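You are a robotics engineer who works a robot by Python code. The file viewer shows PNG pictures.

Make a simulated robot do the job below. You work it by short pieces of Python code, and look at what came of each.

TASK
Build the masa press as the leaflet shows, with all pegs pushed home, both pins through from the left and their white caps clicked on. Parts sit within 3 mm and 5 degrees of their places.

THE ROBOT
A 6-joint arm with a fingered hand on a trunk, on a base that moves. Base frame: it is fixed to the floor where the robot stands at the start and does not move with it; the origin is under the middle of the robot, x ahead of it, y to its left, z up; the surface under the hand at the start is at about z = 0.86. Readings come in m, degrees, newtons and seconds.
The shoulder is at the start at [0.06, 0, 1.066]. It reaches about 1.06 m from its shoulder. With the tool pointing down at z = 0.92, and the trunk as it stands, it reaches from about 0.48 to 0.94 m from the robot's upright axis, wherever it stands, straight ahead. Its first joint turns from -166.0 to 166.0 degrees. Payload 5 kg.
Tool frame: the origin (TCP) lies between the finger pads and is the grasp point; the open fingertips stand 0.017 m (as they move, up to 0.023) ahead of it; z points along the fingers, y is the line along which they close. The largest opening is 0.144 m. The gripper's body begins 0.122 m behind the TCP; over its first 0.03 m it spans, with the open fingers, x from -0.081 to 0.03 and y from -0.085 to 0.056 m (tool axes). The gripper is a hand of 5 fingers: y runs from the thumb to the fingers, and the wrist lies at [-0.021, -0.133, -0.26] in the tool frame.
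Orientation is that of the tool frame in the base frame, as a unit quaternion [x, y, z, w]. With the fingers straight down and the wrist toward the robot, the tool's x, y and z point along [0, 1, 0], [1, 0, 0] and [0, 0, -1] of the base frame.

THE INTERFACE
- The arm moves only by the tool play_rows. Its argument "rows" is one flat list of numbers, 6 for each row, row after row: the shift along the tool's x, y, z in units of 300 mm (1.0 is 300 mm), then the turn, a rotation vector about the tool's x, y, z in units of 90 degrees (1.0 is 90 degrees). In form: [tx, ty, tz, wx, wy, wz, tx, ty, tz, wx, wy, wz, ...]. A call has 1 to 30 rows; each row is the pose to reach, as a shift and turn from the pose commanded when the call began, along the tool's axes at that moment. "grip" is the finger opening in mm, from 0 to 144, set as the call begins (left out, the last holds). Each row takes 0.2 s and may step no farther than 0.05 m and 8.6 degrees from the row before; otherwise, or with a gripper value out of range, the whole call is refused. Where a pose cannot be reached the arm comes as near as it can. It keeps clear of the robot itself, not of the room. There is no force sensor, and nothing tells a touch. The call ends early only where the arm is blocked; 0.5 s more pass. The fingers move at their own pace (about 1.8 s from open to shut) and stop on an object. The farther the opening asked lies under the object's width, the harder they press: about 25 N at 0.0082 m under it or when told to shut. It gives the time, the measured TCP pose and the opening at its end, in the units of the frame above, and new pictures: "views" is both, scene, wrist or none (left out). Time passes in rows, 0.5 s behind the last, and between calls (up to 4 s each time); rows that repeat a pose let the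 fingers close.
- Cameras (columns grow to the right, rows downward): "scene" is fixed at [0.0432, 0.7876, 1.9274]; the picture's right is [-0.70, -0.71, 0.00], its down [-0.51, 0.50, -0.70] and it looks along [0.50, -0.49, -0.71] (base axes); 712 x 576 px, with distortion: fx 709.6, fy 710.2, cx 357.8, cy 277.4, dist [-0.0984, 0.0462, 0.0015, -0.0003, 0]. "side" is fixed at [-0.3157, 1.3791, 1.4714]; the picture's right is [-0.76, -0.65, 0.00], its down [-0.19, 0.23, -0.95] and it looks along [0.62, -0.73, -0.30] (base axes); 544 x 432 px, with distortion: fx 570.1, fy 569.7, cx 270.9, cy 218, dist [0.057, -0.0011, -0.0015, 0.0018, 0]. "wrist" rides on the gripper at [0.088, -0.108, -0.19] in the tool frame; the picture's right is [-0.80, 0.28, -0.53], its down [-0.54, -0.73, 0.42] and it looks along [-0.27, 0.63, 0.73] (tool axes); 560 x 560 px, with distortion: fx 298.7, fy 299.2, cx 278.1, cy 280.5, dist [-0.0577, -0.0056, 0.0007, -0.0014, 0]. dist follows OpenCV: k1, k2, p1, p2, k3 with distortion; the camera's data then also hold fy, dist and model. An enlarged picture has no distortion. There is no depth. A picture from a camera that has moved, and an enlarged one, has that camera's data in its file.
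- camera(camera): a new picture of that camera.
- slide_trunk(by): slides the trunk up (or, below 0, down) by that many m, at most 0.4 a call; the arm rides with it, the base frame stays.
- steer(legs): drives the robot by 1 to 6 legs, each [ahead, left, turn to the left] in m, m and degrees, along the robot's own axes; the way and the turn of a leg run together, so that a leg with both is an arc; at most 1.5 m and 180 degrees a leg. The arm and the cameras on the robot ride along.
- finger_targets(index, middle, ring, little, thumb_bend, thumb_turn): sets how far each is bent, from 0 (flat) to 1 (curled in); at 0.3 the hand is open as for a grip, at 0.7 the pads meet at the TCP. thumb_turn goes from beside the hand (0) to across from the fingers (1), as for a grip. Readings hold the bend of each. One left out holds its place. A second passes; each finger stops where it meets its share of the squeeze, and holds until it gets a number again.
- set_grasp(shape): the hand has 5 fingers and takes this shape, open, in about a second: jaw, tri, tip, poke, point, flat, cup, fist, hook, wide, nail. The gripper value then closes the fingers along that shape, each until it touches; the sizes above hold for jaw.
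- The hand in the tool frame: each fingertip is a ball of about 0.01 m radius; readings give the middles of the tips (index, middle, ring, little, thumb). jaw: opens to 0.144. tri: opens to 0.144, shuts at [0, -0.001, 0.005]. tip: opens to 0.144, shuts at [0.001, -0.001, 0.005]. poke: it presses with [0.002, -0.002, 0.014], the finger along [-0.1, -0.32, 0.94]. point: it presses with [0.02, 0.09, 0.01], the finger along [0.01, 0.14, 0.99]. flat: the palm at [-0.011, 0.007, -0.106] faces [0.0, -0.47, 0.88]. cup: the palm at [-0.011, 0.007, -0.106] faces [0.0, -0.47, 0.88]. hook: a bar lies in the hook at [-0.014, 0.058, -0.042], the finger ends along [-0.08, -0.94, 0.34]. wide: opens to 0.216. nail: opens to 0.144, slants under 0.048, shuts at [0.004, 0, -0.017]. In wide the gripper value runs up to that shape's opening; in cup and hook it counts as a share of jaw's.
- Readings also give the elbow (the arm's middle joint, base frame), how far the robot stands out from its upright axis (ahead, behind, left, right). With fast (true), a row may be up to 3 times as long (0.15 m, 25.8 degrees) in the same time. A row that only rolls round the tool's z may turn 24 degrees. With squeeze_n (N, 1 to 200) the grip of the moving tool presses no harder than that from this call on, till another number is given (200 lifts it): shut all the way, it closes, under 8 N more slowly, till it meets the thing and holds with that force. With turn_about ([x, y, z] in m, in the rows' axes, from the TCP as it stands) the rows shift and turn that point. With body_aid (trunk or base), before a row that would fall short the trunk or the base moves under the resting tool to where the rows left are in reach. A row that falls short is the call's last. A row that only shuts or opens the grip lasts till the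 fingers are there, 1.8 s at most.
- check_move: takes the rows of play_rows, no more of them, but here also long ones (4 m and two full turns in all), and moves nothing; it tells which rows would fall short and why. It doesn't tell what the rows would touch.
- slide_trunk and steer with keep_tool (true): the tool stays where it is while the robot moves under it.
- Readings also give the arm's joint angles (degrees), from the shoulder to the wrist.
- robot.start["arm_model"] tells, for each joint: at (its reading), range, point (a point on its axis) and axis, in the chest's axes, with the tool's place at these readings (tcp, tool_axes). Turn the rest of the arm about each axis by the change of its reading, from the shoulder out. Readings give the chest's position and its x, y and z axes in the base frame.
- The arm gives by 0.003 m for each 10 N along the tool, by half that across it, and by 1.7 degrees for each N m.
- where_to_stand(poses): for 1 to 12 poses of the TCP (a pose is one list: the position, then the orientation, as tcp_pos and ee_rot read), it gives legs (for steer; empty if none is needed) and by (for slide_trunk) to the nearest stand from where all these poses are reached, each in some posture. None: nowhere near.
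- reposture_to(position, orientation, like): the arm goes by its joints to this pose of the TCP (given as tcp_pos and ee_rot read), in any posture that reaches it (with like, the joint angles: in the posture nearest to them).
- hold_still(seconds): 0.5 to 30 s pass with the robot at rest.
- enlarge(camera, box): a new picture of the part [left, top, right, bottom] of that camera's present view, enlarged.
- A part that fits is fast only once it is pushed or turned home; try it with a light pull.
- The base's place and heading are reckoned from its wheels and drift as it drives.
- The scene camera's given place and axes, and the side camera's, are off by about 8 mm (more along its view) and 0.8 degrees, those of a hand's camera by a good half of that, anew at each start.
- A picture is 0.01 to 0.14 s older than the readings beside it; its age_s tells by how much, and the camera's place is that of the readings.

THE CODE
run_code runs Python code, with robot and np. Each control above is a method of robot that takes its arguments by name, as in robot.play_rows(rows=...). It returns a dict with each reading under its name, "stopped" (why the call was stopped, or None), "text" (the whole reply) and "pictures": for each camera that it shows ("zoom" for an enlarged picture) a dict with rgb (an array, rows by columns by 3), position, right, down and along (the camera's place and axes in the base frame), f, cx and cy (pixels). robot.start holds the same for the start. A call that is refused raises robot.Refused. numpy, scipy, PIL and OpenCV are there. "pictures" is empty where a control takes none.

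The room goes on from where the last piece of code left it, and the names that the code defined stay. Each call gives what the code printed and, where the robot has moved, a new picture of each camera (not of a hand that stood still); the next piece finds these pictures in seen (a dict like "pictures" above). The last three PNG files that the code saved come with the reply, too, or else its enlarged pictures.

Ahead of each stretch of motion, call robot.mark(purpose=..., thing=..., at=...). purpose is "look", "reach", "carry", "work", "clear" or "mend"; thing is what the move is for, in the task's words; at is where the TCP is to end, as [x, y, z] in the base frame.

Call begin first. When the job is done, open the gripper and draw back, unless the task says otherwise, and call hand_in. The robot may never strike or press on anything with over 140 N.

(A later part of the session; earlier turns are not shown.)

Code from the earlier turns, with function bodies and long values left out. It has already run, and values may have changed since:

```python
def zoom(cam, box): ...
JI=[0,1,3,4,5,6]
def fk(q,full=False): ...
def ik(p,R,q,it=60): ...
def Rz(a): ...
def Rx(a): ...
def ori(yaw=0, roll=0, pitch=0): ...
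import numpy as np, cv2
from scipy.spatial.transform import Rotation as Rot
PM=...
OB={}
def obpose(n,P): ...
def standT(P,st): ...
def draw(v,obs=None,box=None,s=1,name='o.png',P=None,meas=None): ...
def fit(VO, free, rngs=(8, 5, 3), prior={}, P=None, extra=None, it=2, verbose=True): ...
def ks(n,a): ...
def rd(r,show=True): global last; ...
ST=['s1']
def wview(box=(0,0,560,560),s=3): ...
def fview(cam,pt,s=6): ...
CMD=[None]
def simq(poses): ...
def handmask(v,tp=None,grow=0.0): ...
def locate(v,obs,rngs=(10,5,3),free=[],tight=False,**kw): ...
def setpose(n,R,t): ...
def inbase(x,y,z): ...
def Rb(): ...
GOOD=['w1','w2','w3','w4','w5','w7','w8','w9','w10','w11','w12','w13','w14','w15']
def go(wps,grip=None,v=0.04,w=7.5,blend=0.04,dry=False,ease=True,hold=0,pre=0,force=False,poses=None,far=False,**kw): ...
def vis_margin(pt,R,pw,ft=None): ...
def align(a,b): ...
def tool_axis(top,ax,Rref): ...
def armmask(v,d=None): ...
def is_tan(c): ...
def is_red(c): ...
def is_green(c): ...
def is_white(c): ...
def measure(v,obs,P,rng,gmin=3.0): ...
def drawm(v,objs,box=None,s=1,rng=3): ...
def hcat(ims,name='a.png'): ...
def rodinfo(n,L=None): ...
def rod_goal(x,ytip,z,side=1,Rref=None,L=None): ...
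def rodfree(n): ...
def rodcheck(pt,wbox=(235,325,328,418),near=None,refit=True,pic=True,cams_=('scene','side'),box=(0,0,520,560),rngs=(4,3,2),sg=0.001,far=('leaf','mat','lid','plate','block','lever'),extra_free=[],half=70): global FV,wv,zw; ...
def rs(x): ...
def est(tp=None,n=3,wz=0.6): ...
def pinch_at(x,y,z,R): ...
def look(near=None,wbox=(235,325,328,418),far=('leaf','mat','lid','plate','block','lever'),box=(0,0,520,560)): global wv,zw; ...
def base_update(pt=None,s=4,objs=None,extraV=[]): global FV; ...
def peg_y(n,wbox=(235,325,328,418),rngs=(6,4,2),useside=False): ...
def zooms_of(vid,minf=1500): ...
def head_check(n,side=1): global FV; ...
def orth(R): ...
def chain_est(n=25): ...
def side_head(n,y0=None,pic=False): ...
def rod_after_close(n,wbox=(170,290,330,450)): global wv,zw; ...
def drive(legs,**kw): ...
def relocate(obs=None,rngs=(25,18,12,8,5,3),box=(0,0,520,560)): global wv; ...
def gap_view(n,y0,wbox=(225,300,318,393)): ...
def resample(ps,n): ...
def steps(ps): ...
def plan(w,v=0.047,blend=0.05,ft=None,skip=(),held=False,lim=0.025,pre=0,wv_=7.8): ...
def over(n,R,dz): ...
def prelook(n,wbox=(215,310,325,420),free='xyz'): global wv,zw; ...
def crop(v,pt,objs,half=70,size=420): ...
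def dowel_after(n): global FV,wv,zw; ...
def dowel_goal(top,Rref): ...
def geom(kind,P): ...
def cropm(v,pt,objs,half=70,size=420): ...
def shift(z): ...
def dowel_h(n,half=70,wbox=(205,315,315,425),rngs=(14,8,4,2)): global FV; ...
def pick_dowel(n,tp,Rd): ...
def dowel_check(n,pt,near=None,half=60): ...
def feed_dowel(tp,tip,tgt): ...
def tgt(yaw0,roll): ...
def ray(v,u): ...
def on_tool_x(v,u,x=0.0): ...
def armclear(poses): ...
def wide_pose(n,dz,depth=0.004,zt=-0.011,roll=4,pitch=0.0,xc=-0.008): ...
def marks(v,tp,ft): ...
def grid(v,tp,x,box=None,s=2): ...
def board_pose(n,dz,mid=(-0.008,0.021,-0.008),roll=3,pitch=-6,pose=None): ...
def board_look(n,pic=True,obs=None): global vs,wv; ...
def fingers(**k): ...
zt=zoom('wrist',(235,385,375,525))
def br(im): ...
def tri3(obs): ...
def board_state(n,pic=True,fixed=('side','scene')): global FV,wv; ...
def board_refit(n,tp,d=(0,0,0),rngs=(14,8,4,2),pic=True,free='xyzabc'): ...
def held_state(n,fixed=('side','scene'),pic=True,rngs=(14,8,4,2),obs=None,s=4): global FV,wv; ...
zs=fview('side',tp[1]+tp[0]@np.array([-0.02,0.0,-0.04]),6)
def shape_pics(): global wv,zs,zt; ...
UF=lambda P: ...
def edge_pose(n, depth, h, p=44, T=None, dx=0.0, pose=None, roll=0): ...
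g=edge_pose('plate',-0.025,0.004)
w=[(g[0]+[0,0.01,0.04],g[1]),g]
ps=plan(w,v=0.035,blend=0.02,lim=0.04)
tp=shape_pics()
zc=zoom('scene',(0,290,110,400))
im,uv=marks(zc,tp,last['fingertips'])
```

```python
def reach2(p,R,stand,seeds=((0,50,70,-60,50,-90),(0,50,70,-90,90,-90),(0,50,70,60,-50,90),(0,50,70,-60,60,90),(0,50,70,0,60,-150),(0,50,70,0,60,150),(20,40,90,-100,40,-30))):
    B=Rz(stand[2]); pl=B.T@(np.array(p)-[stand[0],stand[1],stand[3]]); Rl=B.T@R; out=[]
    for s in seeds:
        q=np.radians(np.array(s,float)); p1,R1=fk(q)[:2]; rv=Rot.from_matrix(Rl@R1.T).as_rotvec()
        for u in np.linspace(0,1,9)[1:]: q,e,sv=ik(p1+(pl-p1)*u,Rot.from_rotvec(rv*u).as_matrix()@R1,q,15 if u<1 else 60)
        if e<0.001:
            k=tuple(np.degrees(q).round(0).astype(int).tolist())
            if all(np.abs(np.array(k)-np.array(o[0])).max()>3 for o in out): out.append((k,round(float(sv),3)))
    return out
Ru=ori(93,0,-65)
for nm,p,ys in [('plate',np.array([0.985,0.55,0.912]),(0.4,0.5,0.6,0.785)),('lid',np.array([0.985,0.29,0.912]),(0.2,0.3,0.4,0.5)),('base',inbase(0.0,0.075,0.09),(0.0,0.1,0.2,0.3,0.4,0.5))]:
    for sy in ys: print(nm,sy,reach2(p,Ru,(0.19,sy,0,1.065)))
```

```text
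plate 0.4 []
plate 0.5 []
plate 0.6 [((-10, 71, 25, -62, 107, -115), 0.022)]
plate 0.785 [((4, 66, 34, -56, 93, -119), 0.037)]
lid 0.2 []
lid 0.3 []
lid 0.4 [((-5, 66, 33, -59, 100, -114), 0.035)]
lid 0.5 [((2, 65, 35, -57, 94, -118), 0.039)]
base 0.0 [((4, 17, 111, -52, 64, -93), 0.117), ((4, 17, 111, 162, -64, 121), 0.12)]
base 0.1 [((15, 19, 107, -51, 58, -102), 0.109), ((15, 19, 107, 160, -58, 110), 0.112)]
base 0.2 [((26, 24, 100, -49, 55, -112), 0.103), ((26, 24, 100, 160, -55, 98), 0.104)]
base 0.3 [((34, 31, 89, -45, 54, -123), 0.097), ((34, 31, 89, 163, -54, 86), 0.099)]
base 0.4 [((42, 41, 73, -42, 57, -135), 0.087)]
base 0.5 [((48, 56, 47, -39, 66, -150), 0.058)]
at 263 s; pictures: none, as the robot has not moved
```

```python
def curq(): return np.radians(np.array(last['joint angles'])[JI])
def to_chest(p,R):
    Rs,ts=standT(PM,ST[0]); C=np.array(last['chest axes']).T; c=np.array(last['chest position']); return C.T@(Rs.T@(p-ts)-c),C.T@Rs.T@R
def from_chest(p,R):
    Rs,ts=standT(PM,ST[0]); C=np.array(last['chest axes']).T; c=np.array(last['chest position']); return Rs@(C@p+c)+ts,Rs@C@R
def jpath(goal,seed,n=8,lift=0.0,pull=0.0):
    qa=curq(); qb,e,sv=ik(*to_chest(*goal),np.radians(np.array(seed,float)),80); print('goal q',np.degrees(qb).round(0),e,sv)
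    R0,p0=CMD[0]; pa,Ra=from_chest(*fk(qa)[:2]); out=[]
    for u in np.linspace(0,1,n+1)[1:]:
        p,R=from_chest(*fk(qa+(qb-qa)*u)[:2]); out.append((p+(1-u)*(p0-pa)+np.sin(np.pi*u)*np.array([-pull,0,lift]),R))
    out[-1]=goal; return out
FT=np.array([-0.015,0.056,0.008])
def up_pose(n,depth,h,p=22,F=None,dx=0.0,pose=None,roll=0):
    # middle fingertip 'depth' inside the left edge, its centre h above the board's underside, dx along the board's x
    Ro,t=pose or obpose(n,PM); R=Ro@ori(90,0,-(90-p))@Rot.from_rotvec([0,0,np.radians(roll)]).as_matrix(); F=FT if F is None else np.array(F)
    return t+Ro@np.array([dx,0.095-depth,h])-R@F,R
CMD[0]=est(tp)
g=up_pose('plate',-0.035,0.025,dx=0.043); print(g)
w=jpath(g,(4,66,34,-56,93,-119),pull=0.02)
ftj=[[0.009,0.056,0.007],[-0.016,0.056,0.008],[-0.039,0.056,0.002],[-0.048,-0.023,-0.084],[-0.02,-0.06,0.003]]
ps=plan(w,blend=0.03,lim=0.06,ft=ftj,wv_=8.2); print(armclear(ps)); print(np.array([p for p,R in ps]).round(3)[::3])
```

```text
est-vis mm [-0.   0.  -0.1] deg [-0.03 -0.    0.  ]
(array([1.0112, 0.6066, 0.9677]), array([[-0.9982, -0.0223,  0.0553],
       [-0.0596,  0.3739, -0.9255],
       [ 0.    , -0.9272, -0.3746]]))
goal q [  -2.   75.   11.  -67.  112. -130.] 0.017350587938020263 0.018065328182136155
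n 25 maxstep 17.0 8.1 | rows 25 end q [  -2.   76.    8.  -68.  114. -132.] maxerr 18.0mm minsv 0.013 maxdq 15 elbow max 63 min 8
  [(20.0, 'plate', 'middletip', 19), (38.7, 'mat', 'middletip', 24), (47.4, 'table', 'indextip', 22)]
{}
[[0.962 0.641 1.016]
 [0.938 0.64  0.993]
 [0.917 0.642 0.98 ]
 [0.904 0.641 0.974]
 [0.902 0.637 0.973]
 [0.913 0.629 0.973]
 [0.936 0.62  0.972]
 [0.972 0.611 0.969]
 [1.011 0.607 0.968]]
at 263 s; pictures: none, as the robot has not moved
```

```python
g=up_pose('plate',-0.04,0.012,dx=-0.013); print(g[0])
w=jpath(g,(4,66,34,-56,93,-119),pull=0.0,lift=0.03)
w=[(p+np.array([0.04*np.sin(np.pi*(i+1)/8),0.01*np.sin(np.pi*(i+1)/8),0]),R) for i,(p,R) in enumerate(w)]
ps=plan(w,blend=0.03,lim=0.06,ft=ftj,wv_=8.2); print(armclear(ps)); print(np.array([p for p,R in ps]).round(3)[::3])
gi=up_pose('plate',0.08,-0.011,dx=-0.013); print(simq(ps+[gi]))
```

```text
[0.955  0.6082 0.9547]
goal q [  -2.   54.   50.  -59.   92. -112.] 6.80341332671149e-08 0.059755191851459555
n 25 maxstep 8.0 8.1 | rows 25 end q [  -2.   54.   50.  -59.   92. -112.] maxerr 0.0mm minsv 0.035 maxdq 10 elbow max 62 min 32
  [(23.7, 'plate', 'middletip', 21), (27.9, 'mat', 'middletip', 24), (34.5, 'table', 'middletip', 24)]
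{}
[[0.964 0.641 1.017]
 [0.955 0.642 1.004]
 [0.946 0.644 0.999]
 [0.938 0.645 0.998]
 [0.933 0.64  0.999]
 [0.931 0.632 0.995]
 [0.935 0.621 0.986]
 [0.945 0.612 0.97 ]
 [0.955 0.608 0.955]]
('rows 26 end q [   8.   59.   44.  -57.   86. -118.] maxerr 0.0mm minsv 0.035 maxdq 10 elbow max 62 min 32', np.float64(0.00900634365221322))
at 263 s; pictures: none, as the robot has not moved
```

```python
robot.mark(purpose='reach',thing='light plate',at=list(up_pose('plate',0.031,-0.011,dx=-0.013)[0]))
fingers(index=0.45,middle=0.45,ring=0.44,thumb_bend=0.42)
go(None,poses=ps); print(last['fingertips'],last['bend'])
ft=np.array(last['fingertips'])
if ft[:3,1].min()>0.035:
    fingers(thumb_bend=0.87)
wv=wview((0,0,520,560),2.1); tp=locate(wv,[k for k in OB if k!='table']); GOOD.append(wv['id'])
R,t=obpose('plate',PM); print('tips in board frame',((np.array(last['fingertips'])@tp[0].T+tp[1]-t)@R*1000).round(1).tolist())
zs=fview('side',tp[1]+tp[0]@np.array([-0.02,0.04,-0.02]),6); zc=fview('scene',tp[1]+tp[0]@np.array([-0.02,0.04,-0.02]),6)
hcat([br(marks(v,tp,last['fingertips'])[0]) for v in (zs,zc)],'b.png')
```

```text
t 264.7 tcp [0.9636, 0.6233, 1.0222] [0.924, 0.019, 0.01, 0.382] w 0.0587 q [-11.5, 52.0, 0.0, 63.0, -117.1, 114.1, 78.4] chest [0.1895, 0.7828, 1.0654]  
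[[0.0087, -0.0029, -0.0384], [-0.0134, -0.0062, -0.0492], [-0.0379, -0.0121, -0.0636], [-0.052, -0.0145, -0.0942], [-0.0205, -0.0561, 0.0014]] [0.83, 0.87, 0.89, 1.0, 0.37, 1.0] 0.0587
rows 25 end q [  -2.   54.   50.  -59.   92. -112.] maxerr 0.0mm minsv 0.035 maxdq 10 elbow max 62 min 32
t 270.2 tcp [0.9528, 0.5903, 0.9589] [-0.02, 0.83, -0.557, 0.012] w 0.1018 q [-1.7, 53.8, 0.0, 50.2, -58.8, 91.5, -112.2] chest [0.1896, 0.7826, 1.0654]  
 meas-aim mm [-0.2 -0.2  0.4] deg [0.29 0.16 0.27] | meas-chain [-0.2 -0.2  0.8] [0.14 0.13 0.25]
[[0.0082, 0.0552, 0.0067], [-0.0165, 0.0556, 0.0061], [-0.0392, 0.0572, -0.0007], [-0.0502, -0.0147, -0.0948], [-0.0206, -0.0582, 0.0016]] [0.45, 0.45, 0.44, 1.0, 0.43, 1.0]
t 271.4 tcp [0.9526, 0.5904, 0.9588] [-0.019, 0.83, -0.557, 0.012] w 0.0261 q [-1.7, 53.8, 0.0, 50.2, -58.8, 91.6, -112.1] chest [0.1896, 0.7826, 1.0654]  
[[0.0082, 0.0552, 0.0067], [-0.0165, 0.0556, 0.0061], [-0.0392, 0.0572, -0.0007], [-0.0502, -0.0147, -0.0948], [-0.0019, 0.0202, -0.0135]] [0.45, 0.45, 0.44, 1.0, 0.85, 1.0] 0.0261
w93 he_t [ 0.0872 -0.108  -0.1895] he_R diff [-0.0023  0.3197  0.1082]
 view w93 n 521 med|r| 0.36 out% 2
 vis-read mm [-0.   0.3 -1.2] deg [-0.12 -0.06  0.08] sd [np.float64(0.07), np.float64(0.06), np.float64(0.07)]
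tips in board frame [[-36.7, 136.3, 12.4], [-12.0, 137.1, 12.2], [10.6, 144.1, 13.3], [21.4, 204.1, 115.4], [-26.6, 141.8, 52.4]]
at 271 s; pictures: scene, wrist, side, b.png
```

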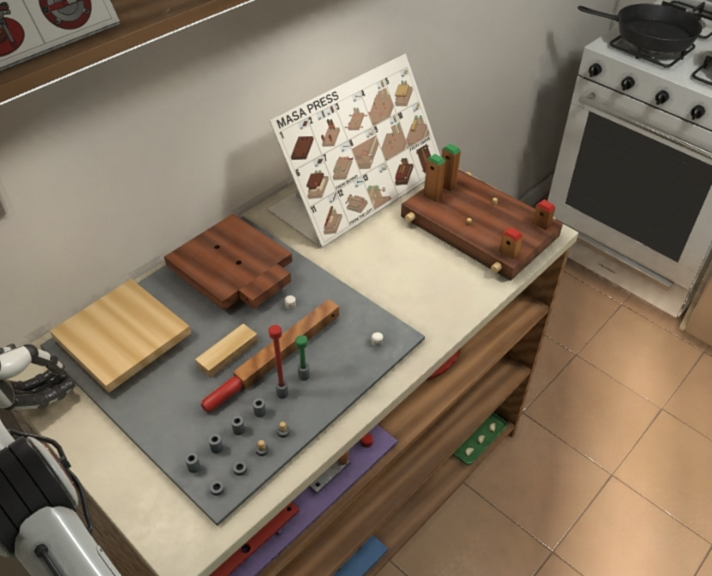

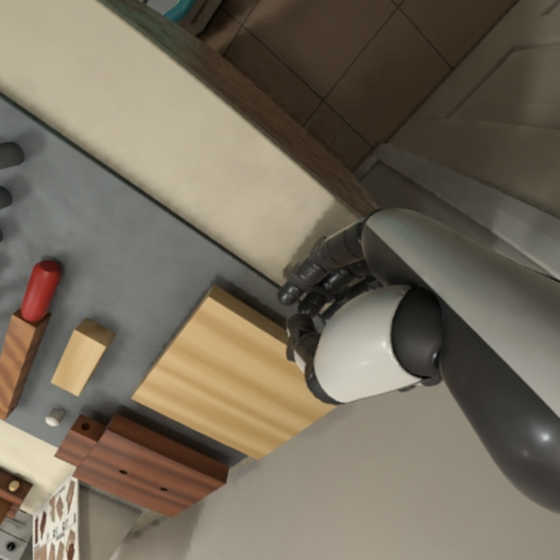

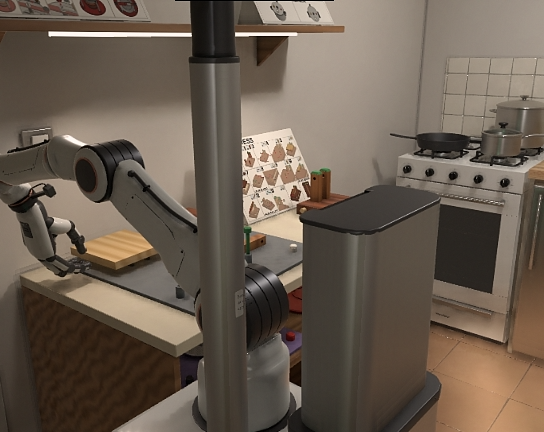

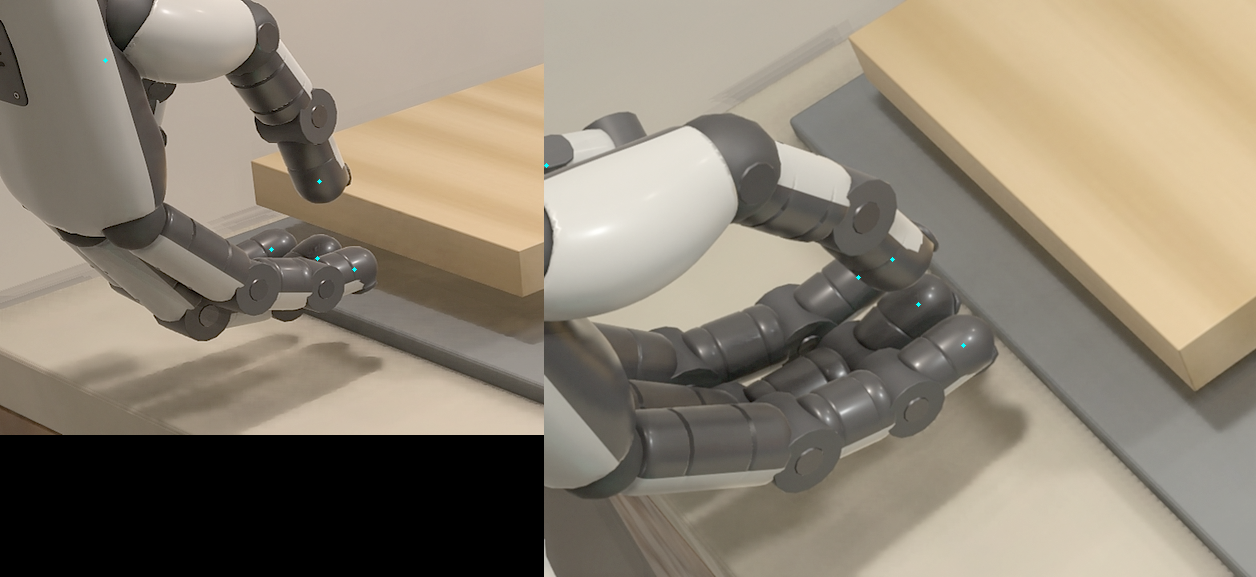

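```python
for nm,obs in [('idxPIP',[(zs,(258,290)),(zc,(264,461))]),('idxDIP',[(zs,(326,289)),(zc,(373,410))]),('idxtip',[(zs,(354,269)),(zc,(419,346))])]:
    X,res=tri3(obs); print(nm,'tool',(tp[0].T@(X-tp[1])*1000).round(1),'plate',(R.T@(X-t)*1000).round(1),res)
for nm,u,x in [('midPIP',(208,316),-0.005),('midDIP',(288,302),-0.006)]:
    P=on_tool_x(zs,u,x); print(nm,P,(R.T@(tp[0]@P/1000+tp[1]-t)*1000).round(1))
fingers(thumb_bend=1.0)
print('tips in board frame',((np.array(last['fingertips'])@tp[0].T+tp[1]-t)@R*1000).round(1).tolist())
zs=fview('side',tp[1]+tp[0]@np.array([-0.02,0.04,-0.02]),6); zc=fview('scene',tp[1]+tp[0]@np.array([-0.02,0.04,-0.02]),6)
hcat([br(marks(v,tp,last['fingertips'])[0]) for v in (zs,zc)],'b.png')
```

```text
idxPIP tool [ 23.1  63.9 -51.9] plate [-51.8 193.8  26.5] [[-0.4, -0.1], [0.7, 0.1]]
idxDIP tool [ 20.6  62.1 -15.9] plate [-49.3 159.7  14.6] [[0.1, 0.0], [-0.2, -0.0]]
idxtip tool [ 8.6 54.7  6. ] plate [-37.1 136.7  13.1] [[0.2, 0.1], [-0.3, -0.1]]
midPIP [ -5.   81.6 -51.6] [-23.8 200.3   9.9]
midDIP [ -6.   73.7 -12.5] [-22.6 161.1   2.5]
t 272.7 tcp [0.9526, 0.5903, 0.9588] [-0.019, 0.83, -0.557, 0.012] w 0.0282 q [-1.7, 53.8, 0.0, 50.2, -58.8, 91.6, -112.1] chest [0.1896, 0.7826, 1.0654]  
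[[0.0077, 0.0554, 0.0051], [-0.0165, 0.0556, 0.0061], [-0.0392, 0.0572, -0.0007], [-0.0483, -0.0127, -0.0949], [-0.0049, 0.0456, -0.035]] [0.45, 0.45, 0.44, 1.0, 1.0, 0.96] 0.0282
tips in board frame [[-36.2, 137.8, 12.8], [-12.0, 137.1, 12.2], [10.6, 144.1, 13.3], [19.5, 205.0, 113.6], [-23.8, 171.3, 37.0]]
at 273 s; pictures: scene, wrist, side, b.png
```

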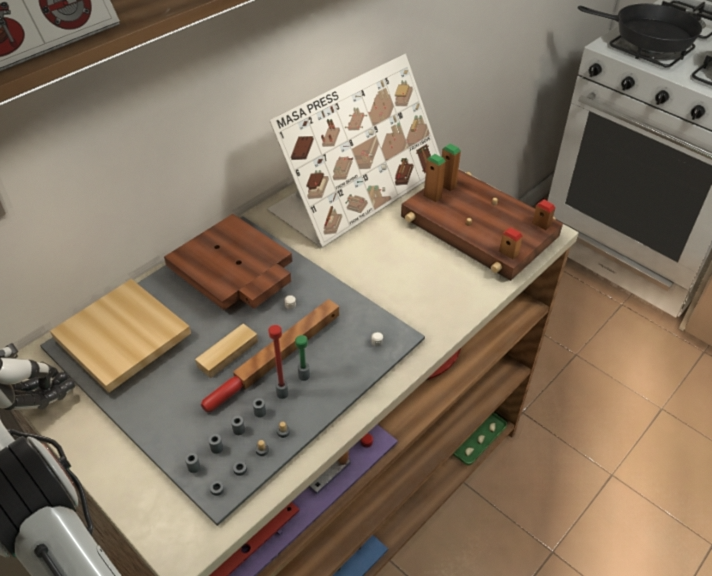

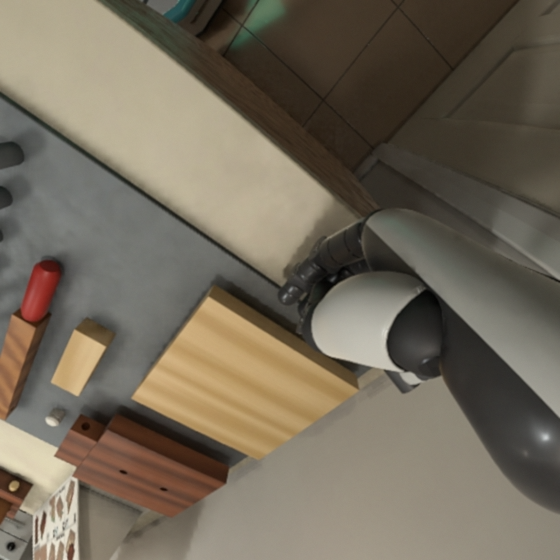

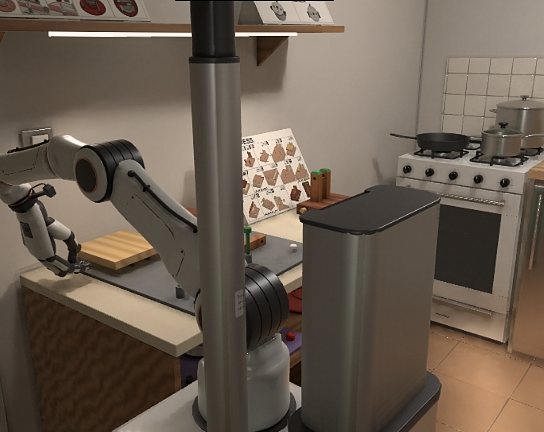

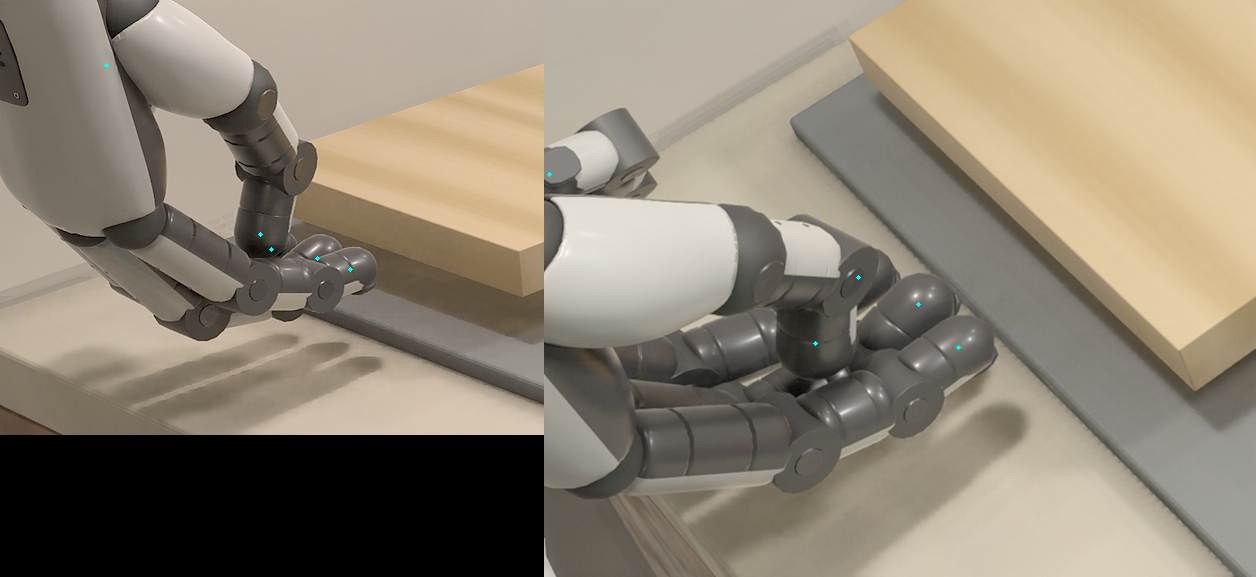

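```python
fingers(index=0.355,middle=0.35,ring=0.345,thumb_bend=0.8)
print('tips in board frame',((np.array(last['fingertips'])@tp[0].T+tp[1]-t)@R*1000).round(1).tolist())
zs=fview('side',tp[1]+tp[0]@np.array([-0.02,0.07,-0.02]),6); zc=fview('scene',tp[1]+tp[0]@np.array([-0.02,0.07,-0.02]),6)
hcat([cv2.resize(br(marks(zs,tp,last['fingertips'])[0]),None,fx=2,fy=2,interpolation=cv2.INTER_CUBIC)],'a.png')
hcat([br(marks(zc,tp,last['fingertips'])[0])],'b.png')
```

```text
t 274.0 tcp [0.9526, 0.5903, 0.9589] [-0.018, 0.83, -0.557, 0.011] w 0.0468 q [-1.7, 53.8, 0.0, 50.1, -58.8, 91.6, -112.1] chest [0.1896, 0.7826, 1.0654]  
[[0.009, 0.0706, 0.0062], [-0.0157, 0.0729, 0.0049], [-0.0397, 0.0754, -0.0003], [-0.0483, -0.0127, -0.0949], [-0.0188, 0.0184, -0.0143]] [0.37, 0.35, 0.34, 1.0, 0.8, 1.0] 0.0468
tips in board frame [[-37.6, 142.5, -1.7], [-12.9, 144.7, -3.3], [11.1, 150.6, -3.7], [19.5, 205.0, 113.6], [-9.7, 142.0, 54.4]]
at 274 s; pictures: scene, wrist, side, a.png, b.png
```

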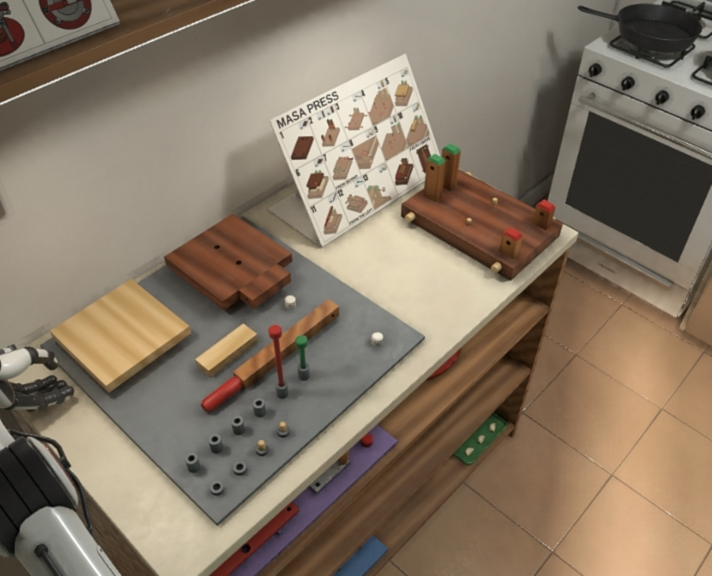

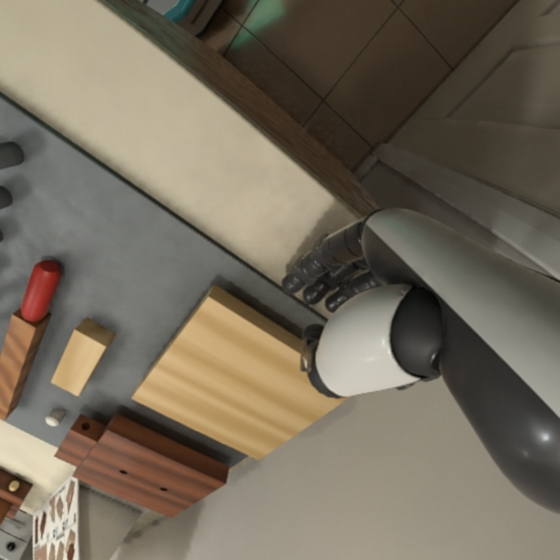

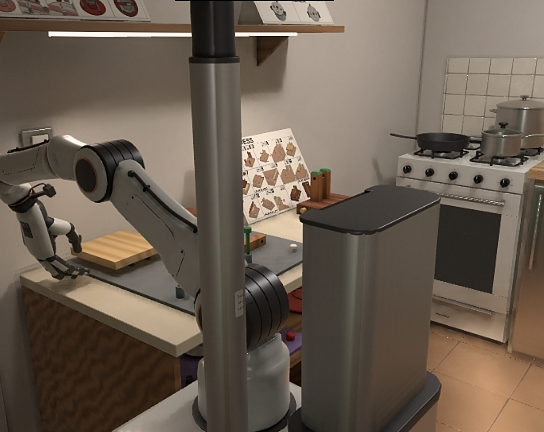

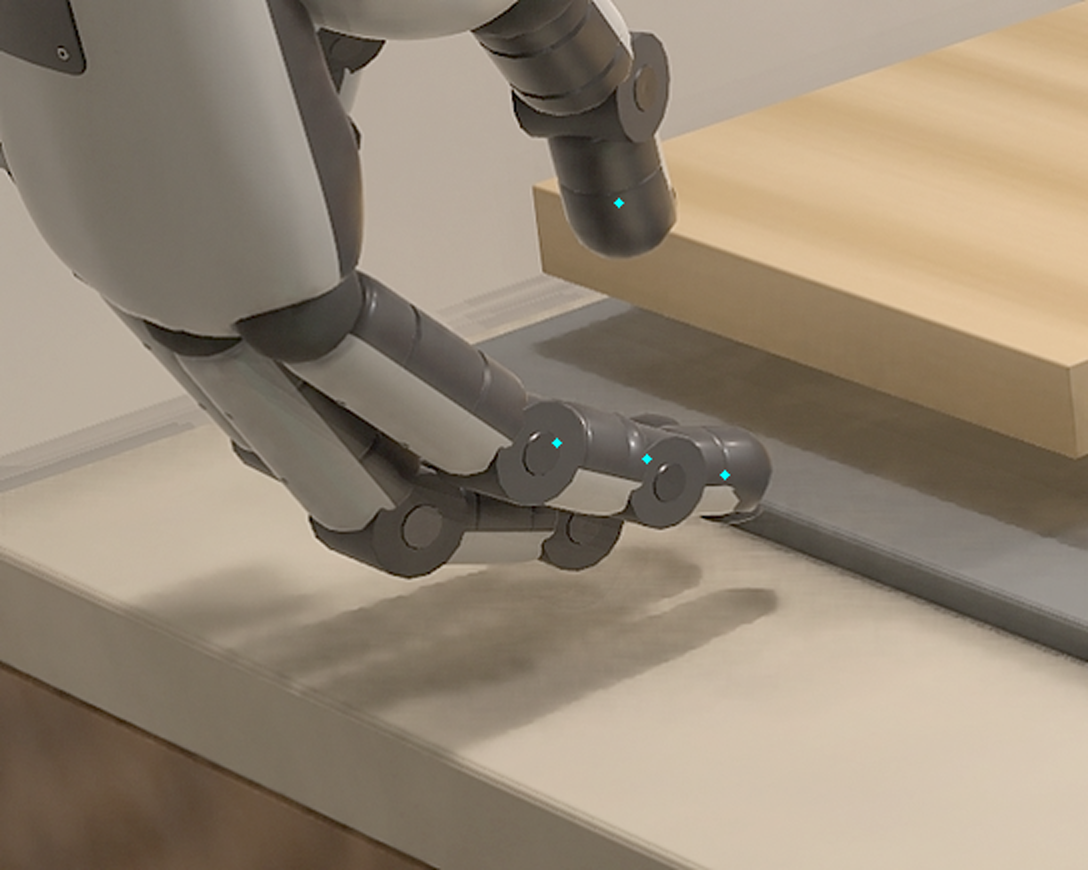

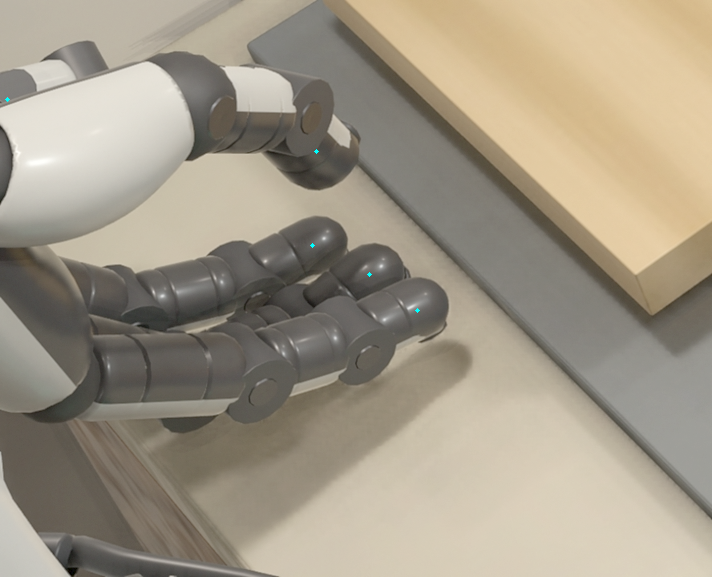

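```python
for nm,obs in [('idxPIP',[(zs,(270,227.5)),(zc,(263,392))]),('idxDIP',[(zs,(334,241)),(zc,(368,358))])]:
    X,res=tri3(obs); print(nm,'tool',(tp[0].T@(X-tp[1])*1000).round(1),'plate',(R.T@(X-t)*1000).round(1),res)
for nm,v,u,x in [('midPIP',zs,(210,263.5),-0.003),('midDIP',zs,(289,263.5),-0.004),('ringDIP',zc,(243,272),-0.039),('ringPIP',zc,(115,298),-0.038),('ringDIPdisc',zc,(255,300),-0.028),('idxDIPc',zc,(352,335),0.009)]:
    P=on_tool_x(v,u,x); print(nm,P,(R.T@(tp[0]@P/1000+tp[1]-t)*1000).round(1))
```

```text
idxPIP tool [ 22.8  66.5 -52.5] plate [-51.5 195.3  24.3] [[-0.0, -0.0], [0.0, 0.0]]
idxDIP tool [ 20.5  70.9 -17.3] plate [-49.2 164.3   6.9] [[0.3, 0.1], [-0.4, -0.1]]
midPIP [ -3.   88.1 -57.8] [-25.8 208.5   6.3]
midDIP [ -4.   86.4 -18. ] [-24.7 171.   -7.2]
ringDIP [-39.   75.6 -23.8] [ 10.3 172.4   5. ]
ringPIP [-38.   67.1 -65.5] [  9.2 207.8  28.6]
ringDIPdisc [-28.   78.2 -25.9] [ -0.7 175.3   3.4]
idxDIPc [  9.   70.7 -15.7] [-37.6 162.9   6.5]
at 274 s; pictures: none, as the robot has not moved
```

```python
fingers(index=0.425,middle=0.425,ring=0.415)
FT=np.array(last['fingertips'][1]); GAP=0.0229
CMD[0]=est(tp)
g=up_pose('plate',-0.016,0.0150-GAP,p=36,dx=-0.013)
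ps=plan([g],v=0.02,blend=0.0,lim=0.01,wv_=6)
robot.mark(purpose='reach',thing='light plate',at=list(g[0]))
go(None,poses=ps)
def up_look(n,pic=True,refit=False):
    global wv,zs,zc
    wv=wview((0,0,520,560),2.1); tp=locate(wv,[k for k in OB if k not in('table',)+((n,) if refit else ())]); GOOD.append(wv['id'])
    zs=fview('side',tp[1]+tp[0]@np.array([-0.02,0.05,0.01]),6); zc=fview('scene',tp[1]+tp[0]@np.array([-0.02,0.05,0.01]),6)
    if refit:
        big=fview('scene',obpose(n,PM)[1],4)
        for v in (zs,zc,big): v.update(rd=last); handmask(v,tp,grow=0.003); armmask(v)
        R0_,t0_=obpose(n,PM); setpose(n,R0_,t0_); fit([(v,[n]) for v in (wv,zs,big)],ks(n,refit),rngs=(24,14,8,4,2)); R,t=obpose(n,PM); print(' moved',((t-t0_)*1000).round(1),'t',t,'rot',np.degrees(Rot.from_matrix(R).as_rotvec()).round(2))
    R,t=obpose(n,PM); print('tips in board frame',((np.array(last['fingertips'])@tp[0].T+tp[1]-t)@R*1000).round(1).tolist())
    if pic: hcat([br(draw(v,[n],name=None)) for v in (zs,zc)],'b.png')
    return tp
tp=up_look('plate')
```

```text
t 274.9 tcp [0.9526, 0.5903, 0.9589] [-0.019, 0.83, -0.557, 0.012] w 0.0325 q [-1.7, 53.8, 0.0, 50.2, -58.8, 91.6, -112.1] chest [0.1896, 0.7826, 1.0654]  
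[[0.0083, 0.0614, 0.0063], [-0.0166, 0.0602, 0.0056], [-0.0394, 0.063, 0.0006], [-0.0513, -0.0133, -0.0954], [-0.0039, 0.0174, -0.0087]] [0.42, 0.42, 0.41, 1.0, 0.81, 1.0] 0.0325
 est-vis mm [ 0.1 -0.   0.2] deg [ 0.01  0.   -0.04]
n 4 maxstep 16.0 4.7 | rows 4 end q [   6.   56.   44.  -45.   92. -124.] maxerr 0.0mm minsv 0.051 maxdq 5 elbow max 50 min 44
  [(2.4, 'plate', 'thumbtip', 3), (2.8, 'mat', 'indextip', 3)]
rows 4 end q [   6.   56.   44.  -45.   92. -124.] maxerr 0.0mm minsv 0.051 maxdq 5 elbow max 50 min 44
t 276.7 tcp [0.9538, 0.5485, 0.9367] [-0.016, 0.89, -0.455, 0.008] w 0.0327 q [6.2, 56.5, 0.0, 43.0, -45.1, 93.2, -124.5] chest [0.1895, 0.7829, 1.0664]  
 meas-aim mm [ 0.6 -0.6  1. ] deg [-0.13  0.02 -0.35] | meas-chain [ 0.3 -0.4  0. ] [-0.14 -0.03 -0.19]
w94 he_t [ 0.0868 -0.1098 -0.1897] he_R diff [-0.1263  0.332   0.0626]
 view w94 n 337 med|r| 0.44 out% 1
 vis-read mm [ 0.4  0.5 -0.3] deg [-0.04 -0.08  0.11] sd [np.float64(0.06), np.float64(0.05), np.float64(0.09)]
tips in board frame [[-36.7, 110.8, -8.7], [-11.8, 110.6, -7.3], [11.0, 116.2, -6.6], [22.9, 149.3, 111.4], [-24.6, 97.2, 35.8]]
at 277 s; pictures: scene, wrist, side, b.png
```

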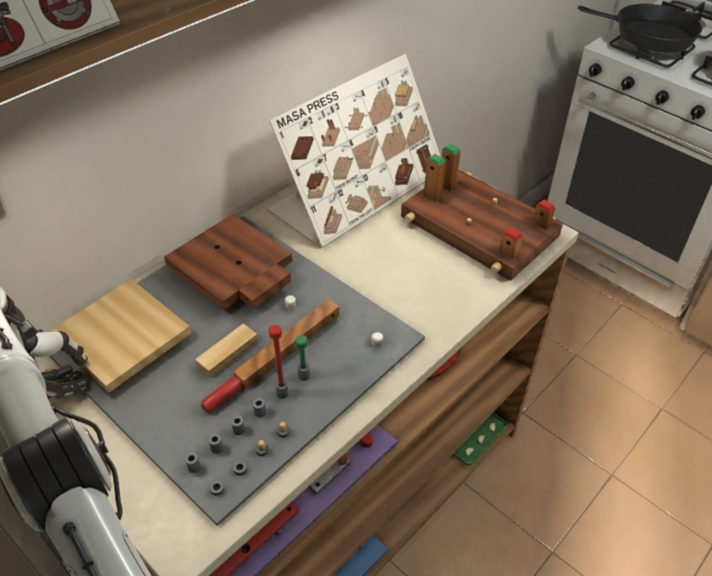

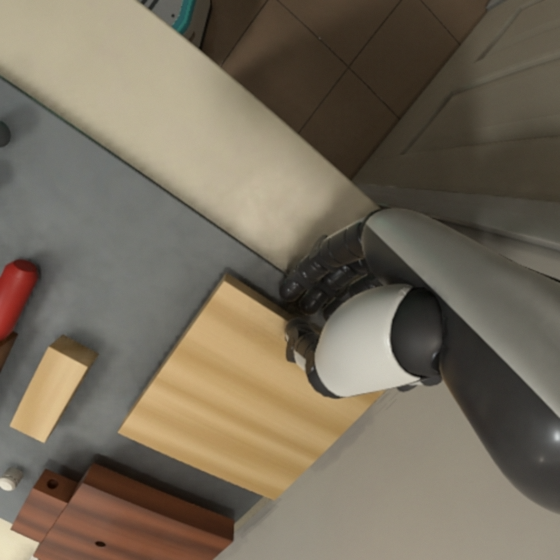

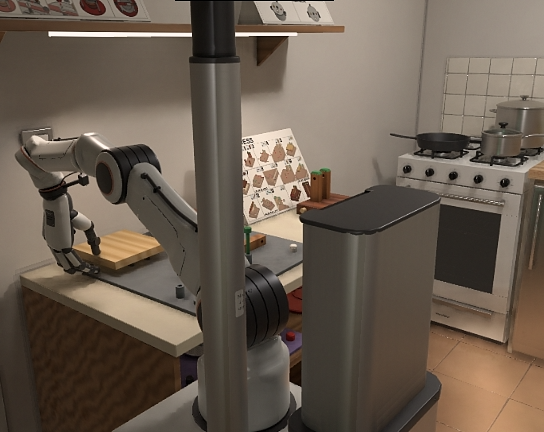

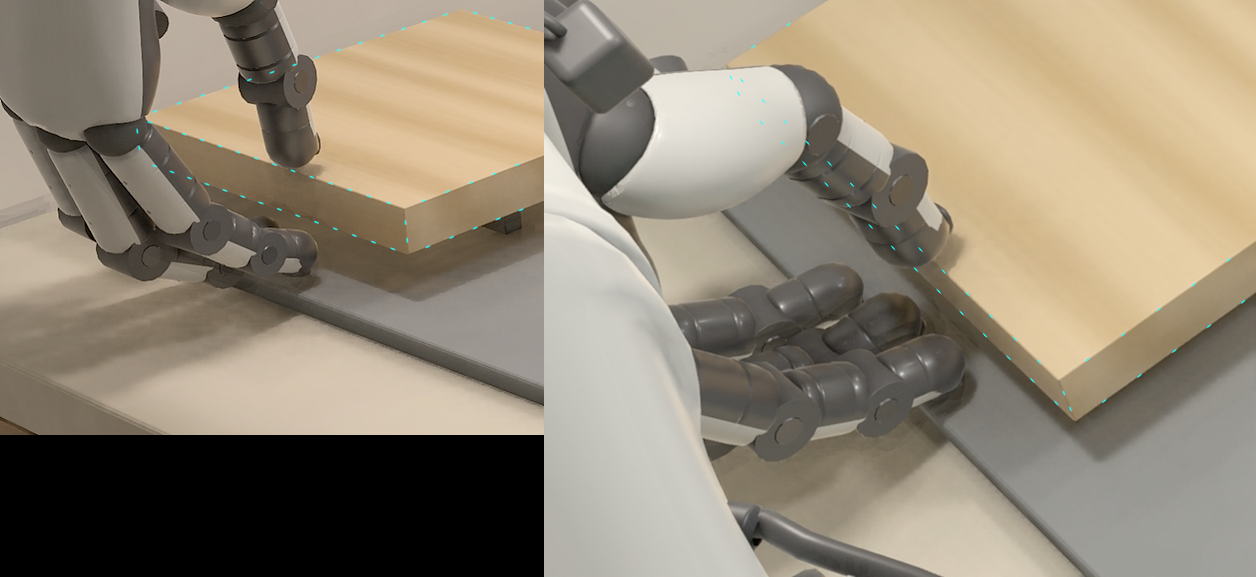

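```python
fingers(thumb_bend=0.74)
CMD[0]=est(tp); P0=obpose('plate',PM)
seq=[(-0.010,0.0134,36),(-0.003,0.0132,36),(0.003,0.0132,36),(0.006,0.0160,31),(0.010,0.0190,25),(0.016,0.0212,20),(0.024,0.0222,18),(0.032,0.0222,18)]
ps=[up_pose('plate',d,H-GAP,p=p,dx=-0.013,pose=P0) for d,H,p in seq]; print(steps(ps))
robot.mark(purpose='reach',thing='light plate',at=list(ps[-1][0]))
go(None,poses=ps); print(last['fingertips'])
setpose('plate',P0[0]@Rx(3.5),P0[1]+[0,-0.005,0.003])
tp=up_look('plate',refit='xyzabc')
```

```text
t 277.6 tcp [0.9538, 0.5485, 0.9366] [-0.016, 0.89, -0.455, 0.008] w 0.0461 q [6.2, 56.5, 0.0, 43.0, -45.1, 93.2, -124.5] chest [0.1895, 0.7829, 1.0664]  
[[0.0083, 0.0614, 0.0063], [-0.0166, 0.0602, 0.0056], [-0.0394, 0.063, 0.0006], [-0.0513, -0.0133, -0.0954], [-0.0084, 0.0028, -0.0013]] [0.42, 0.42, 0.41, 1.0, 0.76, 1.0] 0.0461
 est-vis mm [-0.4  0.  -0.2] deg [0.07 0.04 0.09]
(array([6., 7., 6., 6., 6., 4., 6., 8.]), array([0.2, 0. , 0. , 5. , 6. , 5. , 2. , 0. ]))
rows 8 end q [   3.   56.   50.  -62.   87. -112.] maxerr 0.0mm minsv 0.048 maxdq 6 elbow max 50 min 42
t 279.8 tcp [0.9543, 0.52, 0.9501] [-0.016, 0.81, -0.586, 0.012] w 0.0451 q [2.8, 55.6, 0.0, 50.1, -61.6, 87.1, -111.7] chest [0.1896, 0.7829, 1.0663]  
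 meas-aim mm [-0.2  1.3  0.2] deg [ 0.26 -0.02 -0.11] | meas-chain [ 0.1  1.4 -0.2] [ 0.15 -0.07 -0.06]
[[0.0077, 0.0598, 0.0062], [-0.0155, 0.0598, 0.0062], [-0.0394, 0.063, 0.0006], [-0.0513, -0.0133, -0.0954], [-0.0084, 0.0028, -0.0013]]
w95 he_t [ 0.0872 -0.1085 -0.1893] he_R diff [ 0.01    0.0776 -0.0063]
 view w95 n 563 med|r| 0.4 out% 3
 vis-read mm [ 0.2  0.1 -0.4] deg [-0.01  0.02  0.13] sd [np.float64(0.07), np.float64(0.05), np.float64(0.07)]
 view w95 n 33 med|r| 0.78 out% 3
 view side122 n 11 med|r| 0.45 out% 9
 view scene122 n 41 med|r| 0.31 out% 0
 moved [ 1.2 -6.9  0.3] t [0.9915 0.4768 0.8911] rot [3.48 0.09 6.  ]
tips in board frame [[-34.3, 77.1, -8.6], [-11.1, 76.1, -8.6], [13.1, 81.2, -10.2], [28.1, 154.0, 88.1], [-18.6, 69.1, 48.4]]
at 280 s; pictures: scene, wrist, side, b.png
```

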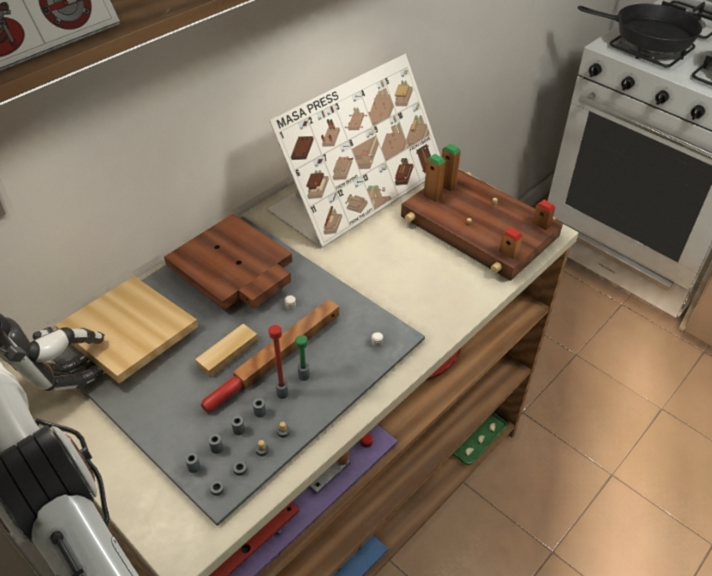

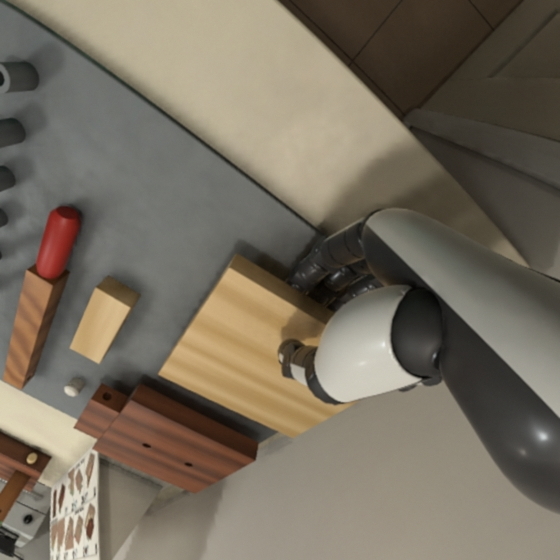

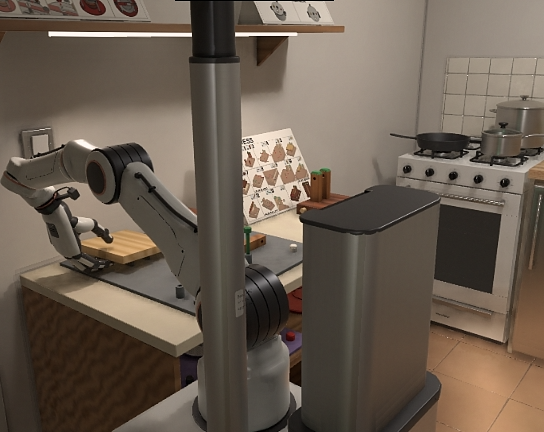

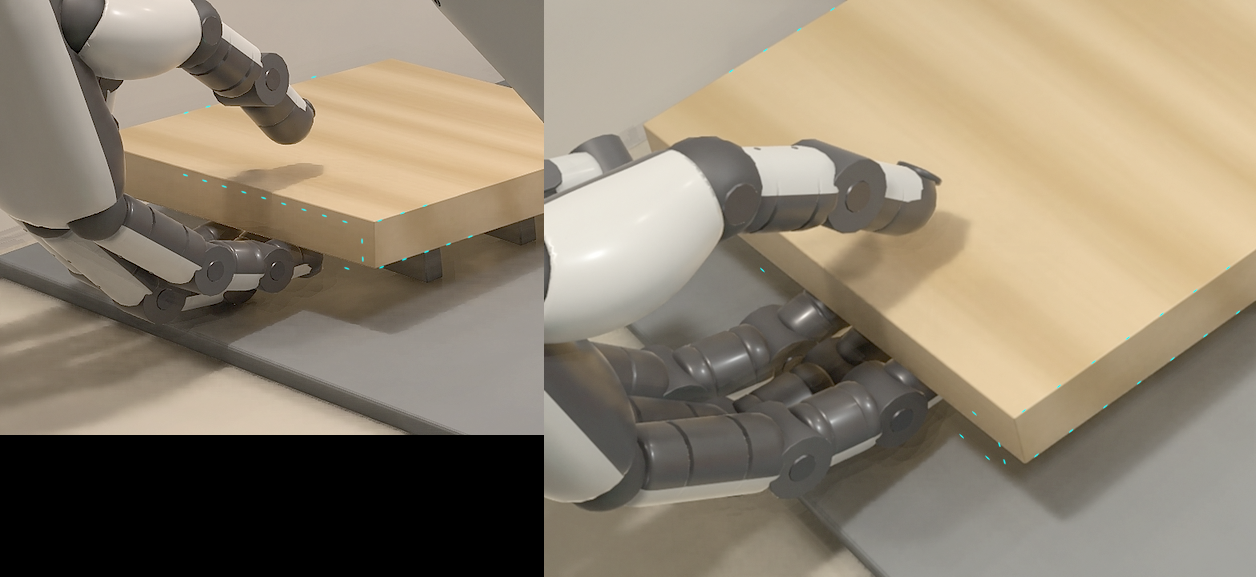

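```python
def multi_fit(n,views,shifts,free='xyzabc',rngs=(12,7,4,2)):
    R0_,t0_=obpose(n,PM); best=None
    import io,contextlib,re
    for d in shifts:
        setpose(n,R0_,t0_+np.array(d)); buf=io.StringIO()
        with contextlib.redirect_stdout(buf): fit([(v,[n]) for v in views],ks(n,free),rngs=rngs)
        sc=sum(int(a)*(1-int(c)/100) for a,b,c in re.findall(r' n (\d+) med\|r\| ([\d.]+) out% (\d+)',buf.getvalue()))
        if best is None or sc>best[0]: best=(sc,obpose(n,PM),buf.getvalue())
    setpose(n,*best[1]); print(best[2],'t',best[1][1],'rot',np.degrees(Rot.from_matrix(best[1][0]).as_rotvec()).round(2))
def up_refit(n,tp,shifts=[(0,d,0) for d in (0,-0.004,-0.008,-0.012,-0.016,0.004)],pic=True):
    global big
    big=fview('scene',obpose(n,PM)[1],4); sd_=fview('side',obpose(n,PM)[1],4)
    for v in (zs,big,sd_): v.update(rd=last); handmask(v,tp,grow=0.002); armmask(v)
    multi_fit(n,[wv,sd_,big],shifts); R,t=obpose(n,PM); print('tips in board frame',((np.array(last['fingertips'])@tp[0].T+tp[1]-t)@R*1000).round(1).tolist())
    if pic: hcat([br(drawm(v,[n])) for v in (sd_,big)],'b.png')
up_refit('plate',tp)
```

```text
view w95 n 26 med|r| 0.21 out% 0
 view side122 n 24 med|r| 0.19 out% 0
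 view scene122 n 64 med|r| 0.1 out% 0
 t [0.9924 0.4729 0.8903] rot [ 4.6  -0.02  6.99]
tips in board frame [[-33.4, 81.5, -9.6], [-10.2, 80.1, -9.6], [14.0, 84.8, -11.4], [30.5, 159.2, 85.4], [-17.7, 74.4, 47.6]]
at 280 s; pictures: b.png
```

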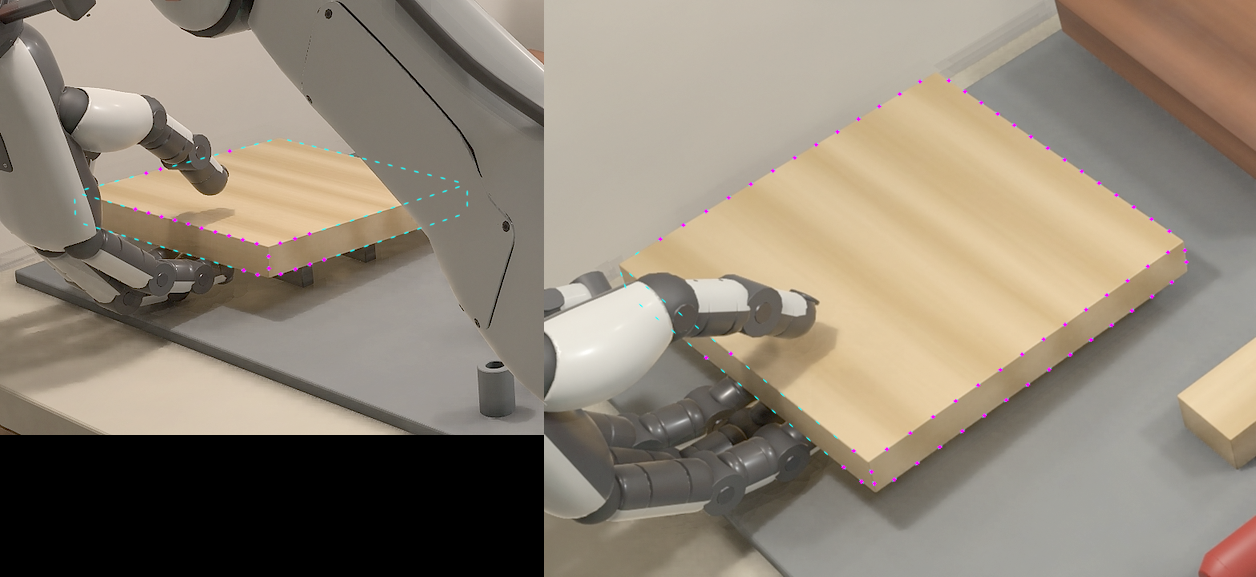

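```python
CMD[0]=est(tp); R0,p0=CMD[0]
Rp_,tpl=obpose('plate',PM); F=np.array(last['fingertips'][1]); Fw=p0+R0@F
def about(Fw,R,F): return Fw-R@F,R
fw=Rz(7.0)@np.array([0,-1.,0])
R1=Rz(3.3)@R0@Rot.from_rotvec([0,0,np.radians(1.5)]).as_matrix()
print('tips z',((np.array(last['fingertips'][:3])-F)@R1.T*1000)[:,2],((np.array(last['fingertips'][:3])-F)@R0.T*1000)[:,2])
```

```text
est-vis mm [ 0.1 -0.6  0.2] deg [-0.11 -0.01 -0.05]
tips z [-0.5824  0.     -0.6972] [-0.0053  0.     -1.2928]
at 280 s; pictures: none, as the robot has not moved
```

```python
ps=[about(Fw+fw*0.008,R1,F),about(Fw+fw*0.019,R1,F)]; print(steps(ps))
robot.mark(purpose='reach',thing='light plate',at=list(ps[-1][0]))
go(None,poses=ps); print(last['fingertips'])
tp=up_look('plate',pic=False); up_refit('plate',tp)
```

```text
(array([ 9., 11.]), array([3.2, 0. ]))
rows 2 end q [   4.   53.   55.  -60.   80. -110.] maxerr 0.0mm minsv 0.068 maxdq 7 elbow max 56 min 55
t 280.9 tcp [0.9556, 0.4982, 0.9512] [-0.029, 0.81, -0.585, 0.034] w 0.0441 q [4.4, 52.8, 0.0, 54.9, -59.7, 80.5, -110.9] chest [0.1895, 0.7829, 1.0664]  
 meas-aim mm [-0.1 -1.5  1.7] deg [ 0.13  0.25 -0.23] | meas-chain [ 0.3 -0.6  1.3] [ 0.15  0.18 -0.19]
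[[0.0072, 0.0582, 0.0068], [-0.0165, 0.0582, 0.0062], [-0.0394, 0.063, 0.0006], [-0.0513, -0.0133, -0.0954], [-0.0083, 0.0017, -0.0007]]
w96 he_t [ 0.0873 -0.1072 -0.1915] he_R diff [ 0.1158  0.0431 -0.022 ]
 view w96 n 532 med|r| 0.45 out% 5
 vis-read mm [ 0.2  1.9 -0.9] deg [-0.12 -0.05  0.3 ] sd [np.float64(0.06), np.float64(0.04), np.float64(0.07)]
tips in board frame [[-33.0, 60.2, -6.0], [-9.3, 60.5, -5.5], [13.7, 66.8, -8.4], [24.7, 142.1, 88.5], [-18.5, 54.0, 50.9]]
 view w96 n 34 med|r| 0.23 out% 0
 view side123 n 26 med|r| 0.24 out% 0
 view scene123 n 64 med|r| 0.14 out% 0
 t [0.9933 0.4648 0.8903] rot [ 7.06 -0.16  9.07]
tips in board frame [[-30.5, 69.1, -9.5], [-6.8, 68.6, -9.0], [16.5, 74.0, -12.3], [30.6, 152.9, 81.3], [-16.0, 64.9, 47.6]]
at 281 s; pictures: scene, wrist, side, b.png
```

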